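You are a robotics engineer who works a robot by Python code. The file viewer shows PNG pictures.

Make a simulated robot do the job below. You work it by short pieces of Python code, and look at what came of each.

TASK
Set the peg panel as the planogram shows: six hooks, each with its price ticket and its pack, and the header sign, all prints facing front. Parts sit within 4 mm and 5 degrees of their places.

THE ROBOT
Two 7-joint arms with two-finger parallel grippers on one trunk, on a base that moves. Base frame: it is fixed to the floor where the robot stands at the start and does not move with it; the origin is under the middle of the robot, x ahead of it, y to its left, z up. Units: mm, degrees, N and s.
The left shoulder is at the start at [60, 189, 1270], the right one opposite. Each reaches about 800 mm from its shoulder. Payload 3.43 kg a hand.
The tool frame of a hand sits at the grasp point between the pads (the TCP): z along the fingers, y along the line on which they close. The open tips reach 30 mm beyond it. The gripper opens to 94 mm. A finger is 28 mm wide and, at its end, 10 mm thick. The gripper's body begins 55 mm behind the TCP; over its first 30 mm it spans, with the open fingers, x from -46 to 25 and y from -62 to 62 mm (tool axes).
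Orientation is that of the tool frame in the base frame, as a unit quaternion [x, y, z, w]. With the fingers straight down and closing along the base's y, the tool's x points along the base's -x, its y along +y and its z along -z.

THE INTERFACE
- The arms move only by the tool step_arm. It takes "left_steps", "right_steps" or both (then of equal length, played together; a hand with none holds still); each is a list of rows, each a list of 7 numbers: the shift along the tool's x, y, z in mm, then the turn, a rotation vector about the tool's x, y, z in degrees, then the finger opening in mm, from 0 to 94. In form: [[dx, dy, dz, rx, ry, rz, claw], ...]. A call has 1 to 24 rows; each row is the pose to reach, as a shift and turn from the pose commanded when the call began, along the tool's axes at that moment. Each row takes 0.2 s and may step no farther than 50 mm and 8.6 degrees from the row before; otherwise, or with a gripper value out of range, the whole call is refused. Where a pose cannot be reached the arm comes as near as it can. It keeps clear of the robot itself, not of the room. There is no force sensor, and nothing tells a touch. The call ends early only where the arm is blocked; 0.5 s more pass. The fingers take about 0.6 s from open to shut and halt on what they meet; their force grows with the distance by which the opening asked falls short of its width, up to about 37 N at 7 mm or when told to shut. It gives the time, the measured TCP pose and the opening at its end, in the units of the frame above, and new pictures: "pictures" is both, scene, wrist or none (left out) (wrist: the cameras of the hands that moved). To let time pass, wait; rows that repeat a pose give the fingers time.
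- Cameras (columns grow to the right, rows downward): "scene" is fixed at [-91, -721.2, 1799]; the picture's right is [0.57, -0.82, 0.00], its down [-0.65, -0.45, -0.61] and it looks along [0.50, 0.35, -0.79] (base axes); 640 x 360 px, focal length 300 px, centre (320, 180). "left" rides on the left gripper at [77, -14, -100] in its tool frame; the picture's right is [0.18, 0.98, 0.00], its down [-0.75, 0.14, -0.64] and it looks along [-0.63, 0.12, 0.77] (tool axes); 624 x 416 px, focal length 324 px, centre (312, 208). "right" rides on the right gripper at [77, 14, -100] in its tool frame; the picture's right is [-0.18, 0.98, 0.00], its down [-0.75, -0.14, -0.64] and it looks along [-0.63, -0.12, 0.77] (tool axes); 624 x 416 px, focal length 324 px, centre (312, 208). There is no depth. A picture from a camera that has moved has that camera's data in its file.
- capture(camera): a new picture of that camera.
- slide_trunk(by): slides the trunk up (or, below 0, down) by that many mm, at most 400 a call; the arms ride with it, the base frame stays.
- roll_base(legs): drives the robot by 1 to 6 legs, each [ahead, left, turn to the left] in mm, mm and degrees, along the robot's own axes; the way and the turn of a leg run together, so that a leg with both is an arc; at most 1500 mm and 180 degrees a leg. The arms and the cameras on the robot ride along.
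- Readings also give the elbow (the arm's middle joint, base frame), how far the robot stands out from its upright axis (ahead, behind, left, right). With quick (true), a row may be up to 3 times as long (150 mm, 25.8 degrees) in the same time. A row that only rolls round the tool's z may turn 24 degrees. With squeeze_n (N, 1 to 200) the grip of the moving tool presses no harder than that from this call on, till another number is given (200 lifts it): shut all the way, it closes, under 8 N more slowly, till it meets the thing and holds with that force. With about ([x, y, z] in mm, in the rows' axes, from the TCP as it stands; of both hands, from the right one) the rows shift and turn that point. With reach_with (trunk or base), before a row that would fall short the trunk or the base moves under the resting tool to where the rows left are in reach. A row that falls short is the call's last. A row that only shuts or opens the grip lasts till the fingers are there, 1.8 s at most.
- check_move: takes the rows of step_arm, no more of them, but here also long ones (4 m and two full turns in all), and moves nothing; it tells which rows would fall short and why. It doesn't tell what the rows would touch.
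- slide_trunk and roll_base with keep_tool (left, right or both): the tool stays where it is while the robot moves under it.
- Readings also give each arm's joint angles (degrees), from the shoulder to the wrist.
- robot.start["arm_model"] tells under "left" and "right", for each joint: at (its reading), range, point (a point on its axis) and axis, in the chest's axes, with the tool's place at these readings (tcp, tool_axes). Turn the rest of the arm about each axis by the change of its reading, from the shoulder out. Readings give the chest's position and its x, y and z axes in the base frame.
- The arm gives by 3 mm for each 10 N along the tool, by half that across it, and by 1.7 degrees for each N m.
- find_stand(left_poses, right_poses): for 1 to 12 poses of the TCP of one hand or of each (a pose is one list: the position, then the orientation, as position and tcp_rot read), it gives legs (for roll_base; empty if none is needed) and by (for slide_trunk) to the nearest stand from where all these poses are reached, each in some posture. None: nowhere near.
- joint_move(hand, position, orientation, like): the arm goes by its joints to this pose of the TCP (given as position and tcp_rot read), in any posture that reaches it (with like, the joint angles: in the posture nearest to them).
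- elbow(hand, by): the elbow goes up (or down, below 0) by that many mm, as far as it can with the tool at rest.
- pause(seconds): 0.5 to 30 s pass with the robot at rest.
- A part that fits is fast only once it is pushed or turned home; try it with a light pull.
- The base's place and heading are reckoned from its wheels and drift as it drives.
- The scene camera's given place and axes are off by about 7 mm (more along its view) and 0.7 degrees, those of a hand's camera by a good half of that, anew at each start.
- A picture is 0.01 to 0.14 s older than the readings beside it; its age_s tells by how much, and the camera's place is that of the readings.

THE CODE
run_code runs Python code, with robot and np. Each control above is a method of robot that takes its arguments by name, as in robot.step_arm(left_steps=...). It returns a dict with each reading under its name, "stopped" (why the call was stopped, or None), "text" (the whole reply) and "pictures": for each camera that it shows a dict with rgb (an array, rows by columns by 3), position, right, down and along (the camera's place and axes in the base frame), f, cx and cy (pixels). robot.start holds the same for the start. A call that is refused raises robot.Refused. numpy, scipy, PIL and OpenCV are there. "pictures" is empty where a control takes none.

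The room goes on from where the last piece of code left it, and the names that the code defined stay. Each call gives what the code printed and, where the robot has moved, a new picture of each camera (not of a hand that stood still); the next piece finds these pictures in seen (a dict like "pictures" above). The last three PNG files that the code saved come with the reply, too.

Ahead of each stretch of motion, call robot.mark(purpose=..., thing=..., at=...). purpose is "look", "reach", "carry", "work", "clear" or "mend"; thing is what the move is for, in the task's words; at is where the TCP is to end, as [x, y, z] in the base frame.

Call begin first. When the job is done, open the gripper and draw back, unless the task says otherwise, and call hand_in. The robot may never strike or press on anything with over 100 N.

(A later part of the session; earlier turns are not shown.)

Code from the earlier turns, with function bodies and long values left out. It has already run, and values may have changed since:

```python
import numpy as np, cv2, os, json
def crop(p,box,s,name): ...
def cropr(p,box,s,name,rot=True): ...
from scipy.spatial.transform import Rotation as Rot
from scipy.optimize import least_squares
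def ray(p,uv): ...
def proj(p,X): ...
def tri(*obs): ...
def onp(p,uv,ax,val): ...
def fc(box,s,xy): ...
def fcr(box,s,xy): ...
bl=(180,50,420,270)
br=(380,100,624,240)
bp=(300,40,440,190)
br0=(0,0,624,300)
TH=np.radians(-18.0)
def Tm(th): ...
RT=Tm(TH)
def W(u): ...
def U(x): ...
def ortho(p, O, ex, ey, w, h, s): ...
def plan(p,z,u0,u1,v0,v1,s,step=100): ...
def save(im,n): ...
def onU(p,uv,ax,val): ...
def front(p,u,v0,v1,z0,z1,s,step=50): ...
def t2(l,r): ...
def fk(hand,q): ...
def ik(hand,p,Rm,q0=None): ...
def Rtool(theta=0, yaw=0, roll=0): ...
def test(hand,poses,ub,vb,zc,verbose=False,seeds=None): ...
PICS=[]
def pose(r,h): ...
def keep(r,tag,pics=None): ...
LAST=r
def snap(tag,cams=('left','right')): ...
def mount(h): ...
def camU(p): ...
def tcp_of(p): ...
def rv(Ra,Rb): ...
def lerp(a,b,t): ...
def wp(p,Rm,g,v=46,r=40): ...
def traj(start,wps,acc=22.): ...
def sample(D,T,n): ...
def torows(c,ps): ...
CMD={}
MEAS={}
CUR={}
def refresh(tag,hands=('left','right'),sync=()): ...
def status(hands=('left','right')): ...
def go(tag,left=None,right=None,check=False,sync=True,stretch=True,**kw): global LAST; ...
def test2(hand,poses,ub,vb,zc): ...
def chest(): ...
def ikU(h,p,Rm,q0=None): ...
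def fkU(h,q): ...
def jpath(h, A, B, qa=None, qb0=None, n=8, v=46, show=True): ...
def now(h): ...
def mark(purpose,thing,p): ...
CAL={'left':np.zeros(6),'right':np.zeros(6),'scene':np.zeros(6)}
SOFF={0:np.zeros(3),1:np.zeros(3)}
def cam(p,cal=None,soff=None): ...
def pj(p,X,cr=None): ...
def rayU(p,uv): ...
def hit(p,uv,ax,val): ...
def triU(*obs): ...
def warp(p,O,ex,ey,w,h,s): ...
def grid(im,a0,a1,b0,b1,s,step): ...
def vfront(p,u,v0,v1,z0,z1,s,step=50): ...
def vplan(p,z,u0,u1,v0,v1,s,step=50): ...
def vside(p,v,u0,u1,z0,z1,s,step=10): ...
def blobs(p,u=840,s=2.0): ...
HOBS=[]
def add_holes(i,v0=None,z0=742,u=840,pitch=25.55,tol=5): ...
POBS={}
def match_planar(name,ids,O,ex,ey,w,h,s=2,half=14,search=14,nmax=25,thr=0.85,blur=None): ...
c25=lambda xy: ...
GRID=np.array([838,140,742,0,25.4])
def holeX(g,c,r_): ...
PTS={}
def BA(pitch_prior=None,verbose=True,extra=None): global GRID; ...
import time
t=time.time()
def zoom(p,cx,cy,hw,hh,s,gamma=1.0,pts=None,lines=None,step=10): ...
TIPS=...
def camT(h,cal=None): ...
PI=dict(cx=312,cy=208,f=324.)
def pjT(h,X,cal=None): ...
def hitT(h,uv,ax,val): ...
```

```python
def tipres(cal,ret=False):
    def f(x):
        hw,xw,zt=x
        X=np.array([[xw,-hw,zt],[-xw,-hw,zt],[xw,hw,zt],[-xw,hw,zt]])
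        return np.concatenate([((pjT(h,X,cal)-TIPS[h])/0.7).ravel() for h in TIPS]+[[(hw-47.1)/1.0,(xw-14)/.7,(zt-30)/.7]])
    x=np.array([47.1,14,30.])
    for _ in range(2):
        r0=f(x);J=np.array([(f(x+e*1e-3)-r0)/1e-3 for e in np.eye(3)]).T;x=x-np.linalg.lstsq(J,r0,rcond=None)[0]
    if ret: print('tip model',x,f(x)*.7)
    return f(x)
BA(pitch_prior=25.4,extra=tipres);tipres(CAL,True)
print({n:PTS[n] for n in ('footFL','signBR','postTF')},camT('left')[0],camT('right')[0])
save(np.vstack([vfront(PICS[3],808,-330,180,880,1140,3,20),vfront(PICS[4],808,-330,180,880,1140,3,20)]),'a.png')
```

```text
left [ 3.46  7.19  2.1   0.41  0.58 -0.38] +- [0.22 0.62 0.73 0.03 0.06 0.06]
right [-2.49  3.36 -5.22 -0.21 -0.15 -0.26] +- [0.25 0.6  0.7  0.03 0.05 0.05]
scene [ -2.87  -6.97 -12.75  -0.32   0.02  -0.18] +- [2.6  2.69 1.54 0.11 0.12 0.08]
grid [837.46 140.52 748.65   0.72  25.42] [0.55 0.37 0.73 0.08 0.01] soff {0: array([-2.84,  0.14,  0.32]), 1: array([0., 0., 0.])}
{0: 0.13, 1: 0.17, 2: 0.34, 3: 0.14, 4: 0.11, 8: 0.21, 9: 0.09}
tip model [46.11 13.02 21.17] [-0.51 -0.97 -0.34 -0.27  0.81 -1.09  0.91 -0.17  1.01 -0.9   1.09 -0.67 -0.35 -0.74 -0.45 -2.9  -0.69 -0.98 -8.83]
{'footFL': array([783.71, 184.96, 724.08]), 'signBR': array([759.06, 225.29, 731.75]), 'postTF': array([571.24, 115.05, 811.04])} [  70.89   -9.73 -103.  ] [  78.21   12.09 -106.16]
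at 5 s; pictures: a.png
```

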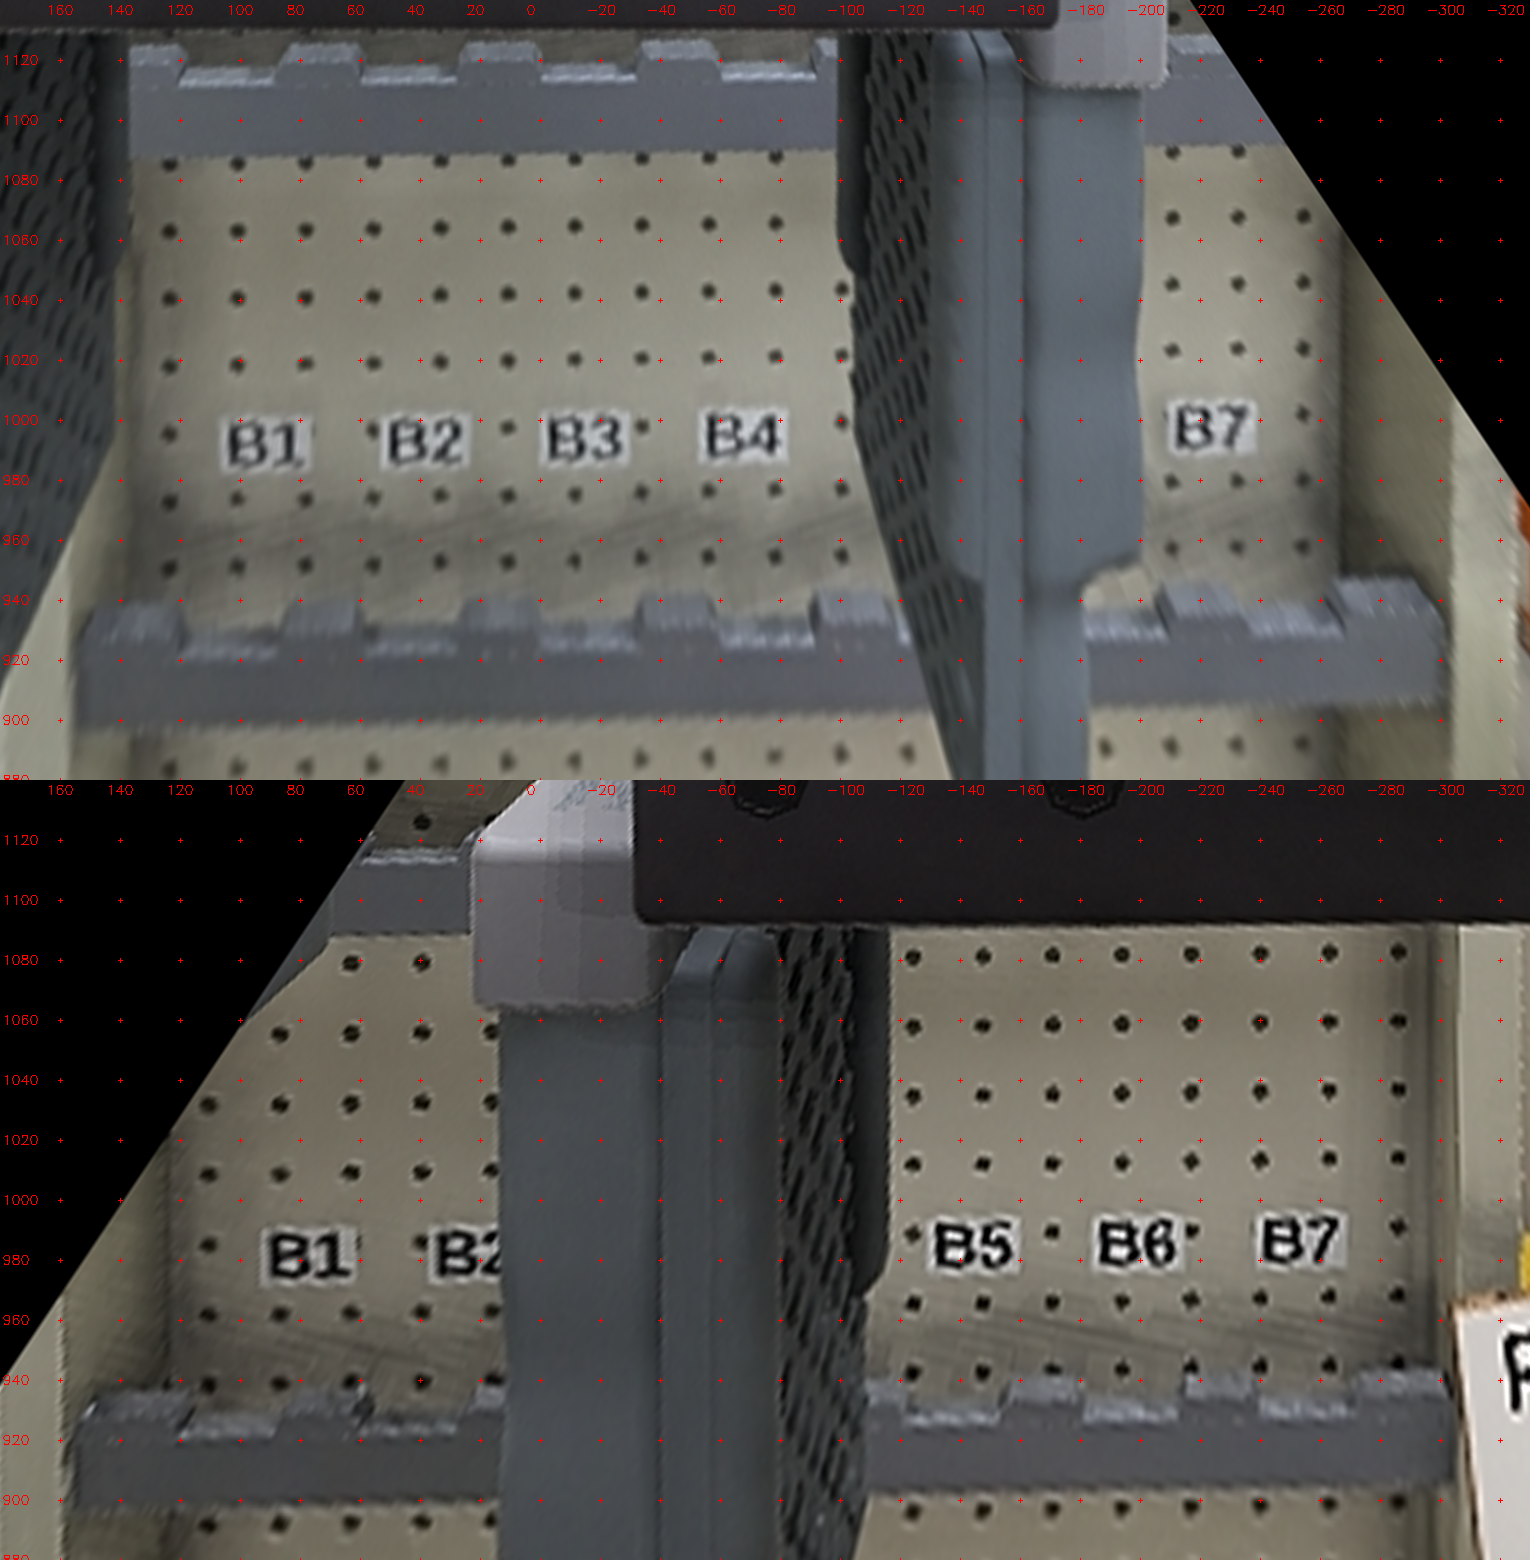

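```python
def reframe(dth):
    global TH,RT,GRID
    Q=Tm(np.radians(-dth));TH=TH+np.radians(dth);RT=Tm(TH)
    for p in PICS:
        p.pop('_c',None)
        if 'tcp' in p: p['tcp']=(Q@p['tcp'][0],Q@p['tcp'][1])
    for n in PTS: PTS[n]=Q@PTS[n]
    GRID[:3]=Q@GRID[:3];GRID[3]-=dth
    for h in CMD: CMD[h]=(Q@CMD[h][0],Q@CMD[h][1],CMD[h][2]);MEAS[h]=(Q@MEAS[h][0],Q@MEAS[h][1])
reframe(0.65)
BA(pitch_prior=25.4,extra=tipres)
def t3(*o): 
    X,e=triU(*[(PICS[i],np.array(uv,float)) for i,uv in o]);return X,e
for n,l,r in [('h2 up root',(350,495),(485,375)),('h2 up end',(222,665),(358,565)),('h2 low root',(370,570),(555,435)),('h3 up root',(530,570),(672,390)),('h3 up end',(403,760),(555,592)),('h3 low root',(533,650),(733,460)),('h6 up root',(1140,855),(1250,452))]:
    print(n,t3((2,fcr(bl,6,l)),(1,fcr(br,6,r))))
save(np.vstack([vfront(PICS[3],809,-330,180,880,1140,3,20),vfront(PICS[4],809,-330,180,880,1140,3,20)]),'a.png')
save(vside(PICS[9],150,460,620,720,840,8),'b.png')
save(np.hstack([vplan(PICS[2],808,460,620,100,520,3.5,20)]),'c.png')
```

```text
left [ 3.46  7.19  2.1   0.41  0.58 -0.38] +- [0.22 0.62 0.73 0.03 0.06 0.06]
right [-2.49  3.36 -5.22 -0.21 -0.15 -0.26] +- [0.25 0.6  0.7  0.03 0.05 0.05]
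scene [ -2.86  -6.97 -12.75  -0.32   0.02  -0.18] +- [2.6  2.69 1.54 0.11 0.12 0.08]
grid [839.   131.01 748.65   0.07  25.42] [0.55 0.37 0.73 0.08 0.01] soff {0: array([-2.88,  0.17,  0.32]), 1: array([0., 0., 0.])}
{0: 0.13, 1: 0.17, 2: 0.34, 3: 0.14, 4: 0.11, 8: 0.21, 9: 0.09}
h2 up root (array([587.68, 435.8 , 796.42]), [[-0.1, 0.2], [0.0, -0.2]])
h2 up end (array([512.78, 433.39, 796.74]), [[-0.0, 0.0], [0.0, -0.0]])
h2 low root (array([587.84, 432.45, 755.58]), [[-0.5, 0.8], [0.2, -0.9]])
h3 up root (array([588.96, 365.72, 799.15]), [[-0.0, 0.0], [0.0, -0.0]])
h3 up end (array([512.13, 364.87, 796.47]), [[0.1, -0.1], [-0.0, 0.2]])
h3 low root (array([589.52, 366.95, 750.08]), [[-0.3, 0.6], [0.1, -0.7]])
h6 up root (array([588.14, 157.56, 801.66]), [[-0.0, 0.1], [0.0, -0.1]])
at 5 s; pictures: a.png, b.png, c.png
```

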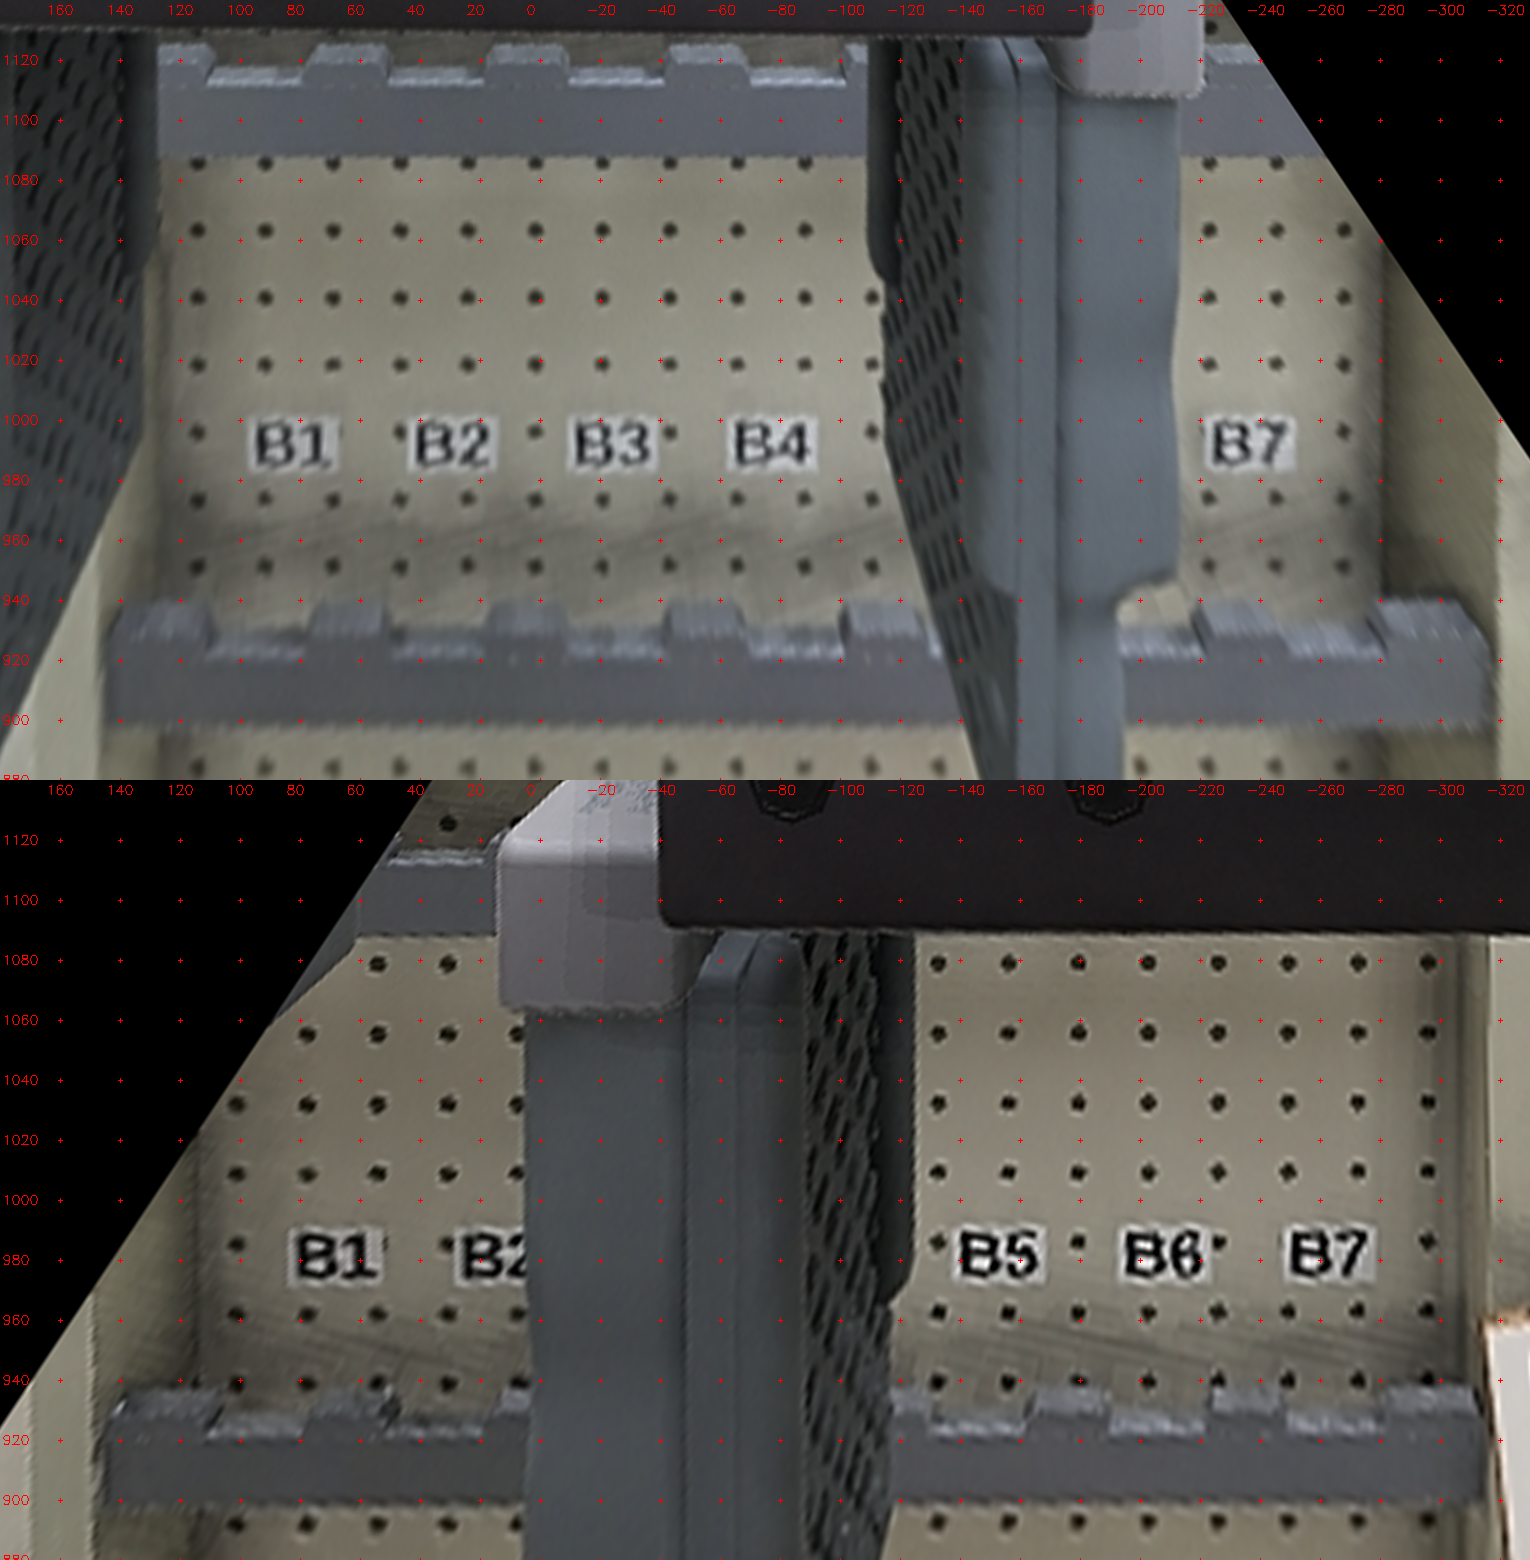

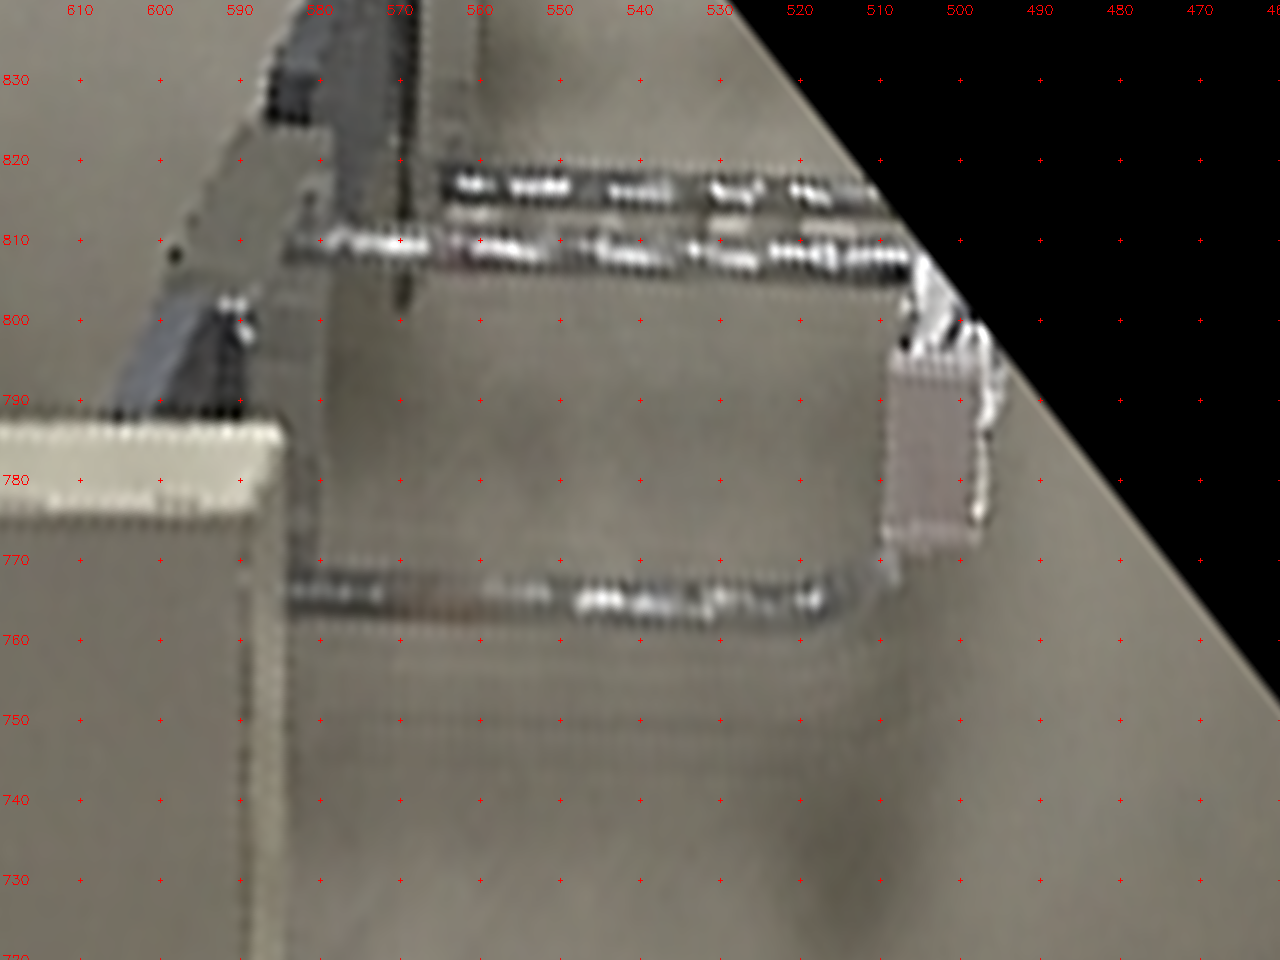

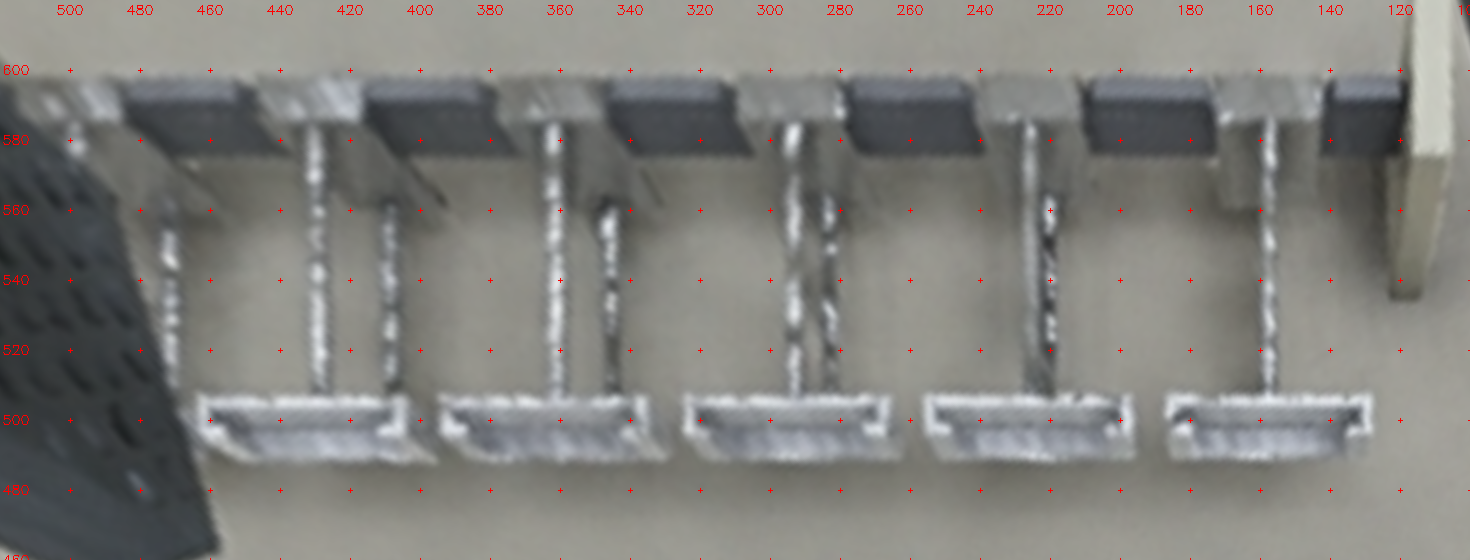

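```python
save(np.vstack([vplan(PICS[i],757,430,510,-380,80,3.4,20) for i in (1,9,0)]+[vfront(PICS[1],468,-380,80,710,790,3.4,20)]),'a.png')
```

```text
at 5 s; pictures: a.png
```

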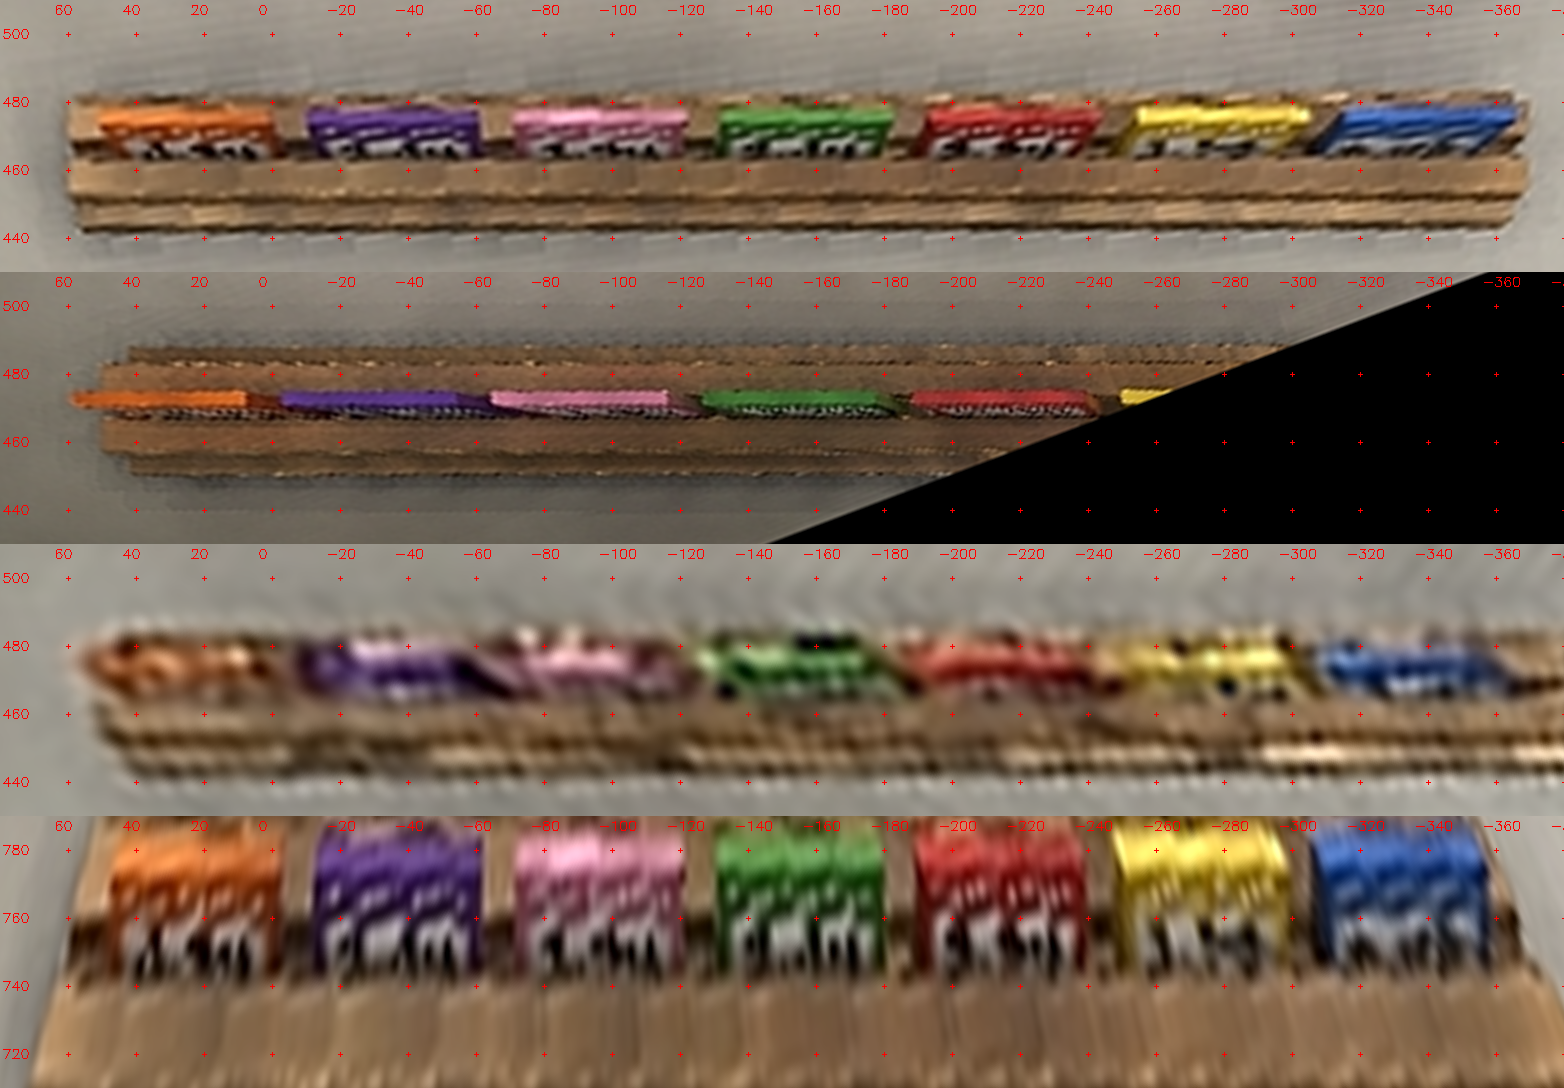

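```python
def go(tag,left=None,right=None,check=False,sync=True,stretch=True,force=False,**kw):
    global LAST
    plans={h:w for h,w in (('left',left),('right',right)) if w}
    st={h:((MEAS[h][0],MEAS[h][1],CMD[h][2]) if sync is True or (sync and h in sync) else CMD[h]) for h in plans}
    tr={h:traj(st[h],plans[h]) for h in plans}
    ns={h:max(1,int(np.ceil(tr[h][1][-1]-0.05))) for h in plans};n=max(ns.values())
    ps={}
    for h in plans:
        m=n if stretch else ns[h]
        ps[h]=sample(*tr[h],m);ps[h]+=[ps[h][-1]]*(n-m)
    idx=np.unique(np.linspace(0,n-1,min(n,24)).round().astype(int))
    c=robot.check_move(**{h+'_steps':torows(st[h],[ps[h][i] for i in idx]) for h in plans})
    ok='every row is in reach' in c['text']
    if check or not ok: print(tag,n,'rows:',c['text'])
    if check: return ok
    if not ok and not force: raise RuntimeError('not in reach')
    k=int(np.ceil(n/24));cuts=np.linspace(0,n,k+1).round().astype(int);bad=False
    for a,b in zip(cuts[:-1],cuts[1:]):
        LAST=robot.step_arm(**{h+'_steps':torows(st[h],ps[h][a:b]) for h in plans},**kw)
        for h in plans: st[h]=CMD[h]=ps[h][b-1]
        if LAST['stopped'] or 'out of reach' in LAST['text']: print('STOPPED',LAST['text']);bad=True;break
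    print(n,'rows, t',LAST['t'])
    refresh(tag);status(tuple(plans))
    if bad: raise RuntimeError('stopped')
    return LAST
def view(h,name,box=(0,0,624,300),s=2.5,rot=True,gamma=1.0):
    p=CUR[h] if isinstance(h,str) else PICS[h]
    im=(255*(p['rgb']/255.)**gamma).astype(np.uint8)
    cropr(im,box,s,name,rot)
Rh=Rtool(20);Rtk=Rtool(0,90)
mark('reach','hook and yellow price ticket',[520,157,862])
go('pre2',left=[wp([520,157,862],Rh,36)],right=[wp([497,-272,950],Rtool(0,70),50),wp([472,-275,840],Rtk,30)])
view('left','a.png',gamma=.8);view('right','b.png',gamma=.8)
```

```text
10 rows, t 9.2
pre2 {'left': 10, 'right': 11}
  left meas [517.75 157.59 865.16] -cmd [-2.25  0.59  3.16] rot [-0.27  0.04 -0.07] grip 36.2 q [17.1, 53.2, 47.3, 115.3, -6.7, -55.3, -11.9]
  right meas [ 470.   -275.82  841.16] -cmd [-2.   -0.82  1.16] rot [-0.01 -0.05 -0.13] grip 30.0 q [3.8, 49.6, 52.6, 107.1, -0.1, -29.4, -94.3]
at 9 s; pictures: scene, right, left, a.png, b.png
```

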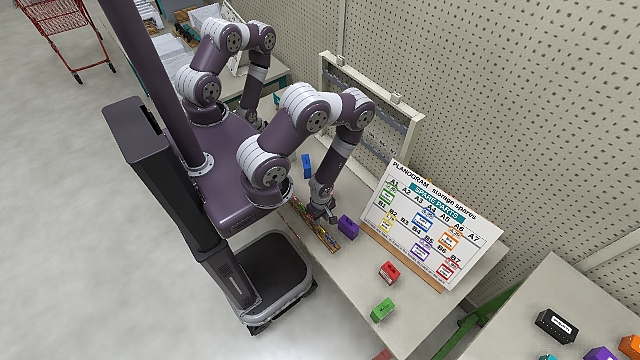

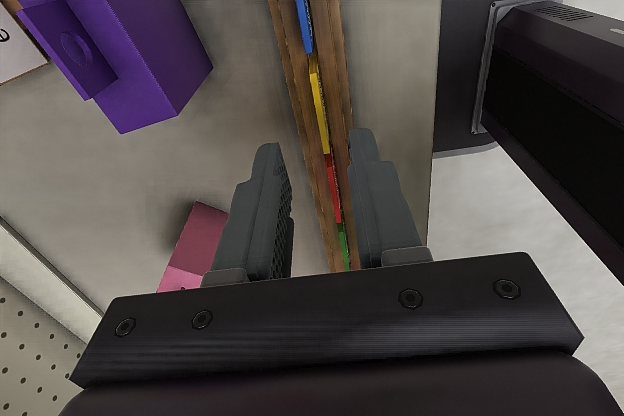

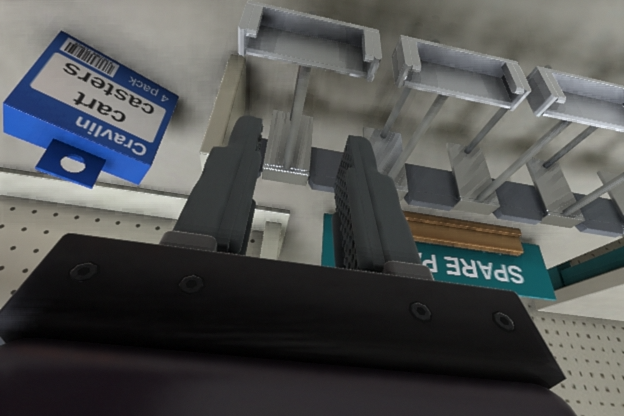

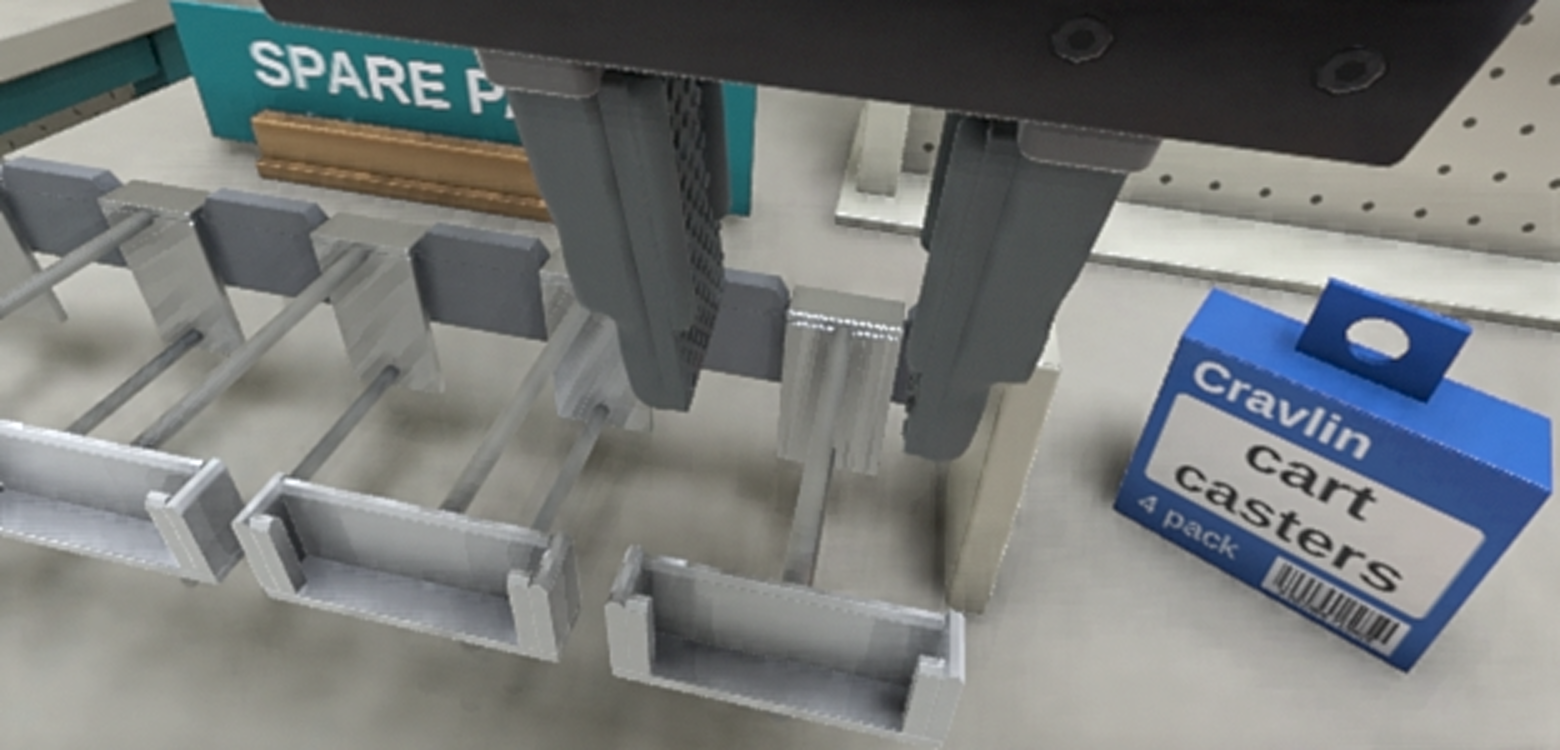

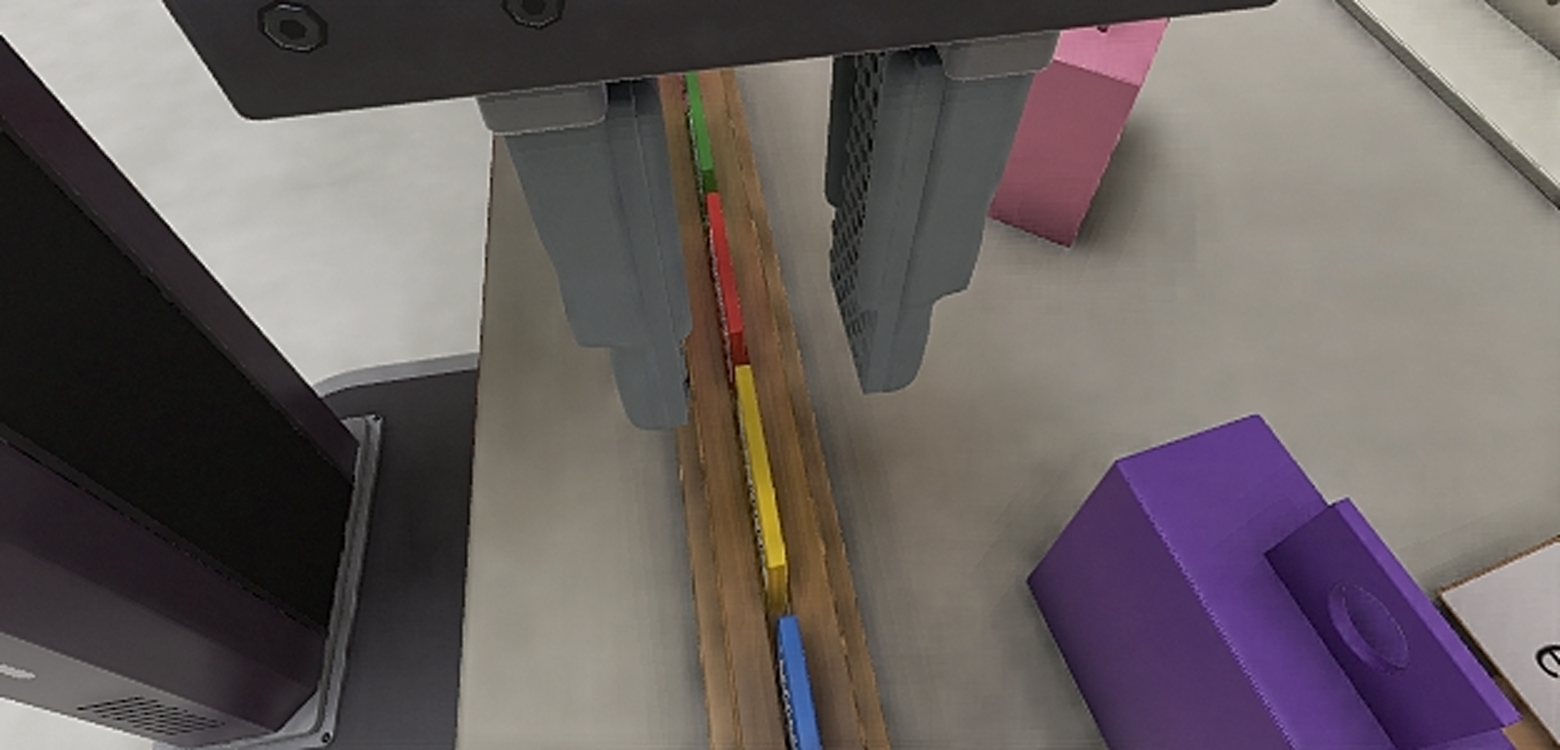

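```python
def auto_holes(i,tol=3):
    X,uv=blobs(PICS[i],GRID[0]);n=0
    for x,w in zip(X,uv):
        c=(GRID[1]-x[1])/GRID[4];r_=(x[2]-GRID[2])/GRID[4]
        if abs(c-round(c))*25.4<tol and abs(r_-round(r_))*25.4<tol and 0<=round(c)<=17 and round(r_) in (0,1,2,3,4,5,6,7,9,10,11,12,13,14,15):
            HOBS.append((i,round(c),round(r_),w[0],w[1]));n+=1
    print('holes',i,n,len(X))
auto_holes(10);auto_holes(11)
save(zoom(PICS[10],380,100,160,100,5,.8),'a.png')
save(np.hstack([zoom(PICS[10],90,110,95,90,5,.8),zoom(PICS[11],325,120,45,90,5,.8)]),'b.png')
save(np.hstack([zoom(PICS[1],343,157,28,30,14,.8),zoom(PICS[2],150,95,38,42,10,.8)]),'c.png')
```

```text
holes 10 10 10
holes 11 0 10
at 9 s; pictures: a.png, b.png, c.png
```

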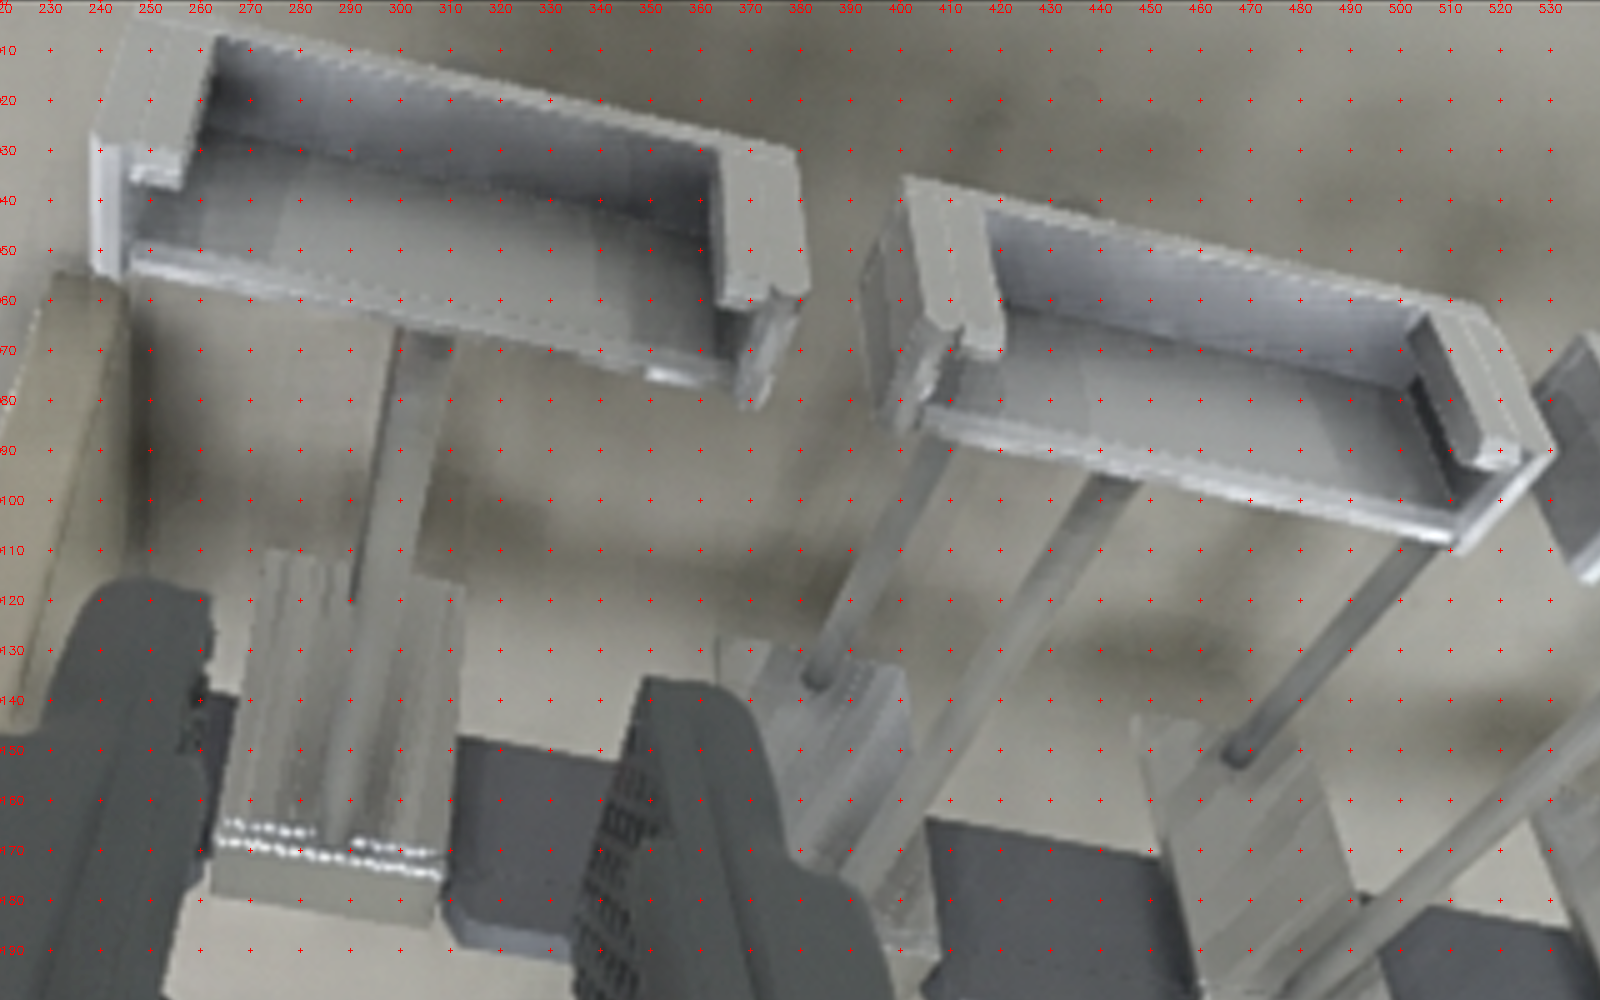

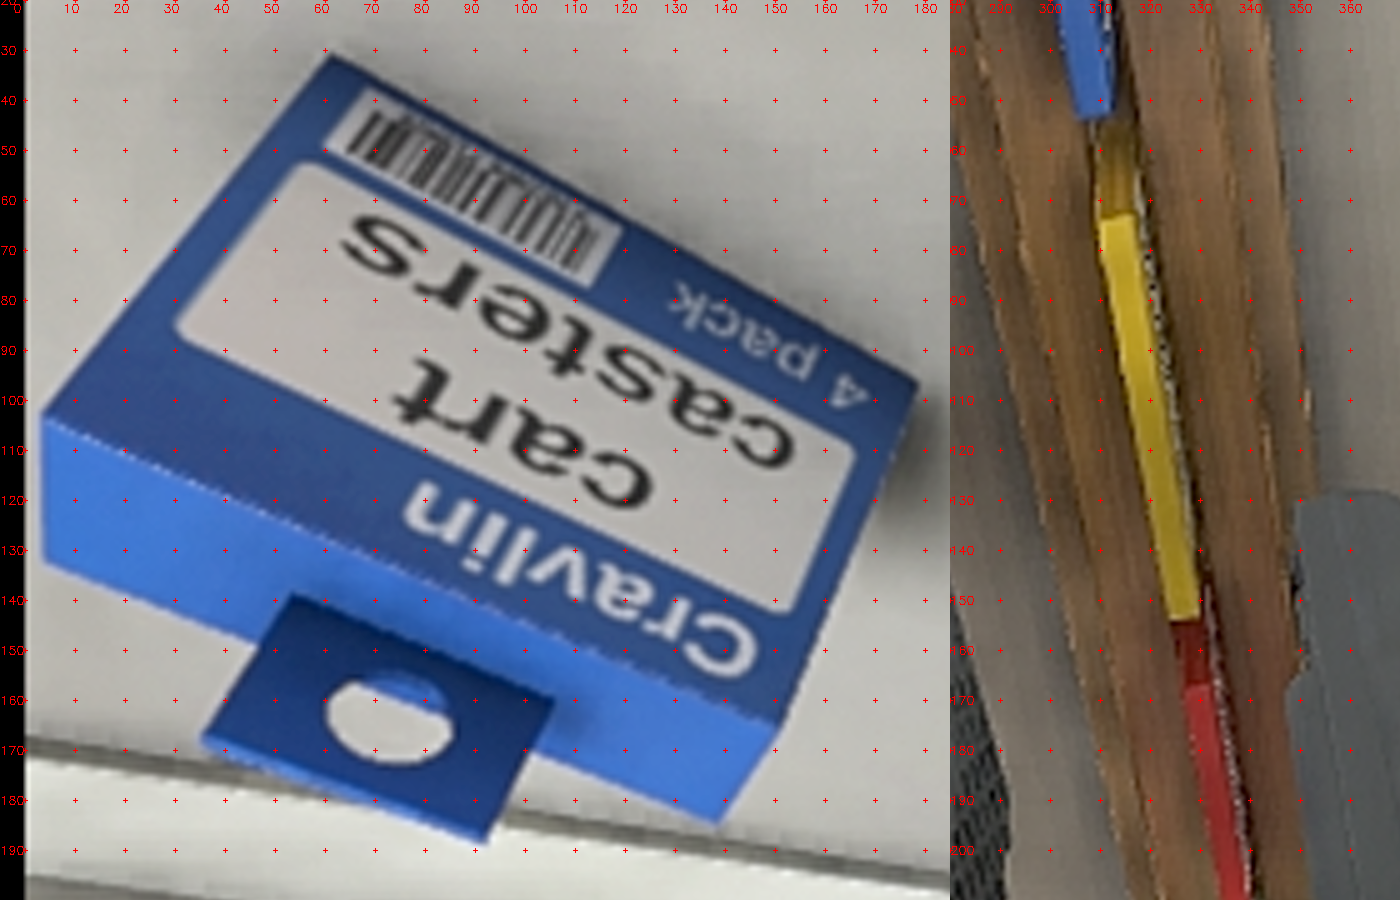

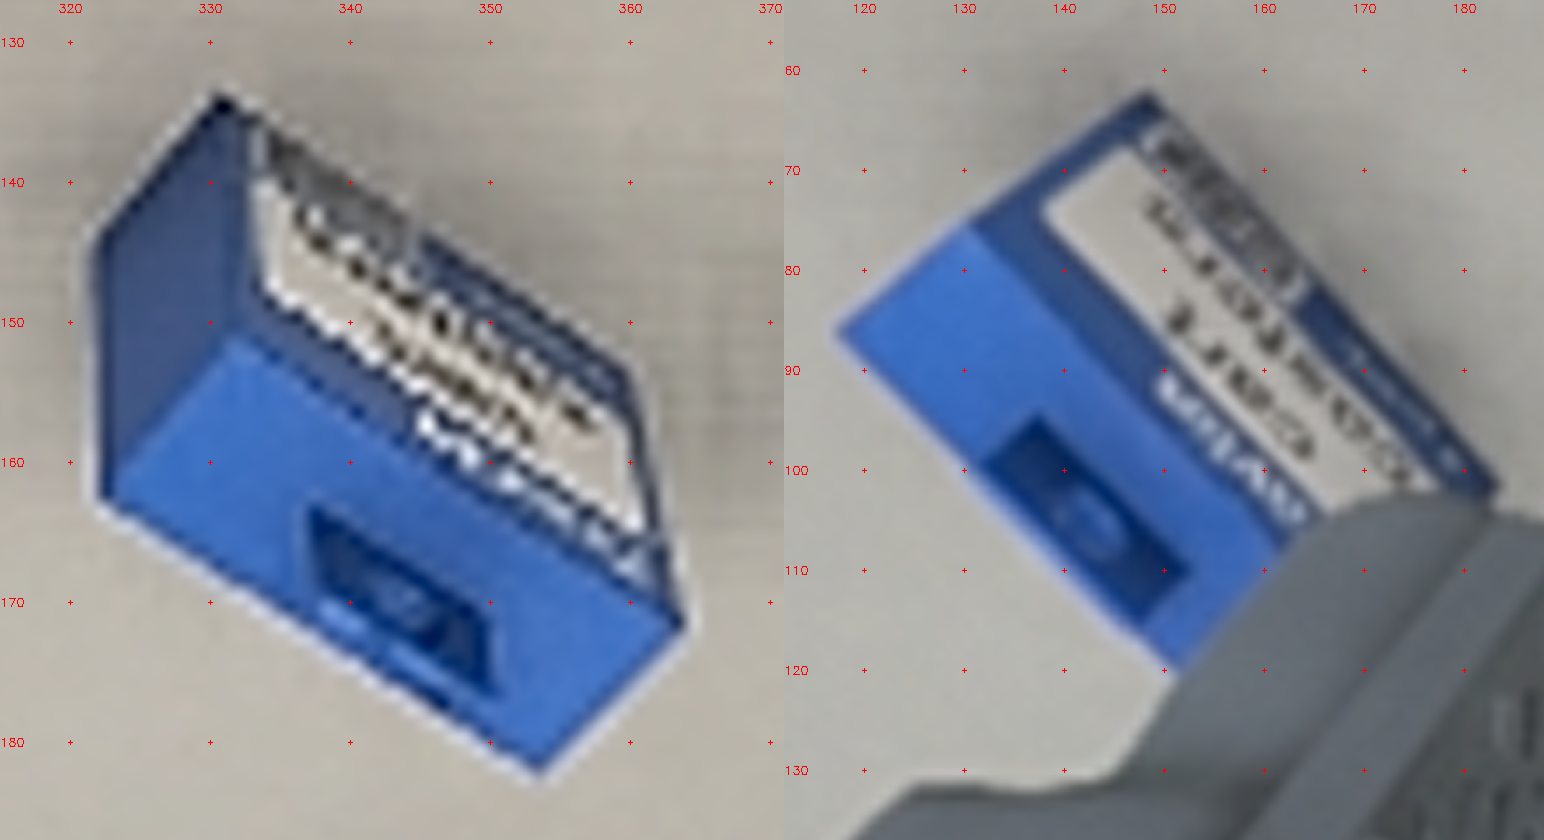

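```python
X,uv=blobs(PICS[11],GRID[0]);print(np.c_[(GRID[1]-X[:,1])/25.42,(X[:,2]-GRID[2])/25.42].T)
POBS['blFRB']={10:(61.2,30.3),1:(330.8,133.4),2:(148.3,61.8)}
POBS['blFLB']={10:(179.0,96.8),1:(360.0,153.3),2:(183.8,101.8)}
POBS['blFRT']={10:(3.0,103.0),1:(331.8,151.0),2:(130.3,75.2)}
POBS['blFLT']={10:(151.3,165.5),1:(364.2,171.8)}
POBS['blBRT']={10:(3.8,132.3),1:(322.0,162.8),2:(116.7,86.0)}
POBS['blBLT']={10:(138.7,185.0),1:(353.6,182.6)}
for n in POBS:
    if n.startswith('bl'): print(n,t3(*POBS[n].items()))
save(np.vstack([np.hstack([zoom(PICS[11],120,70,110,70,4,.8),zoom(PICS[9],233,58,55,35,8,.8)]),np.hstack([zoom(PICS[4],263,28,44,28,10,.8),zoom(PICS[1],168,114,44,28,10,.8)])]),'a.png')
```

```text
[[ 4.81  5.81  6.82  5.81  6.82  7.83  5.81  6.82  7.83  8.84]
 [ 1.95  1.96  1.96  0.95  0.95  0.95 -0.06 -0.06 -0.06 -0.06]]
blFRB (array([579.71, -12.99, 725.43]), [[0.4, 0.1], [0.9, 0.2], [-1.3, -1.1]])
blFLB (array([621.91,  59.98, 724.34]), [[0.5, -0.1], [0.6, 0.7], [-1.2, -0.9]])
blFRT (array([579.72, -13.29, 799.18]), [[0.4, 0.1], [1.3, -0.0], [-1.7, -1.2]])
blFLT (array([621.39,  59.5 , 798.08]), [[-0.0, -0.1], [0.2, 0.3]])
blBRT (array([608.6 , -29.16, 799.01]), [[0.4, 0.1], [1.0, -0.3], [-1.4, -0.7]])
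blBLT (array([651.12,  43.32, 798.21]), [[-0.1, -0.1], [0.2, 0.3]])
at 9 s; pictures: a.png
```

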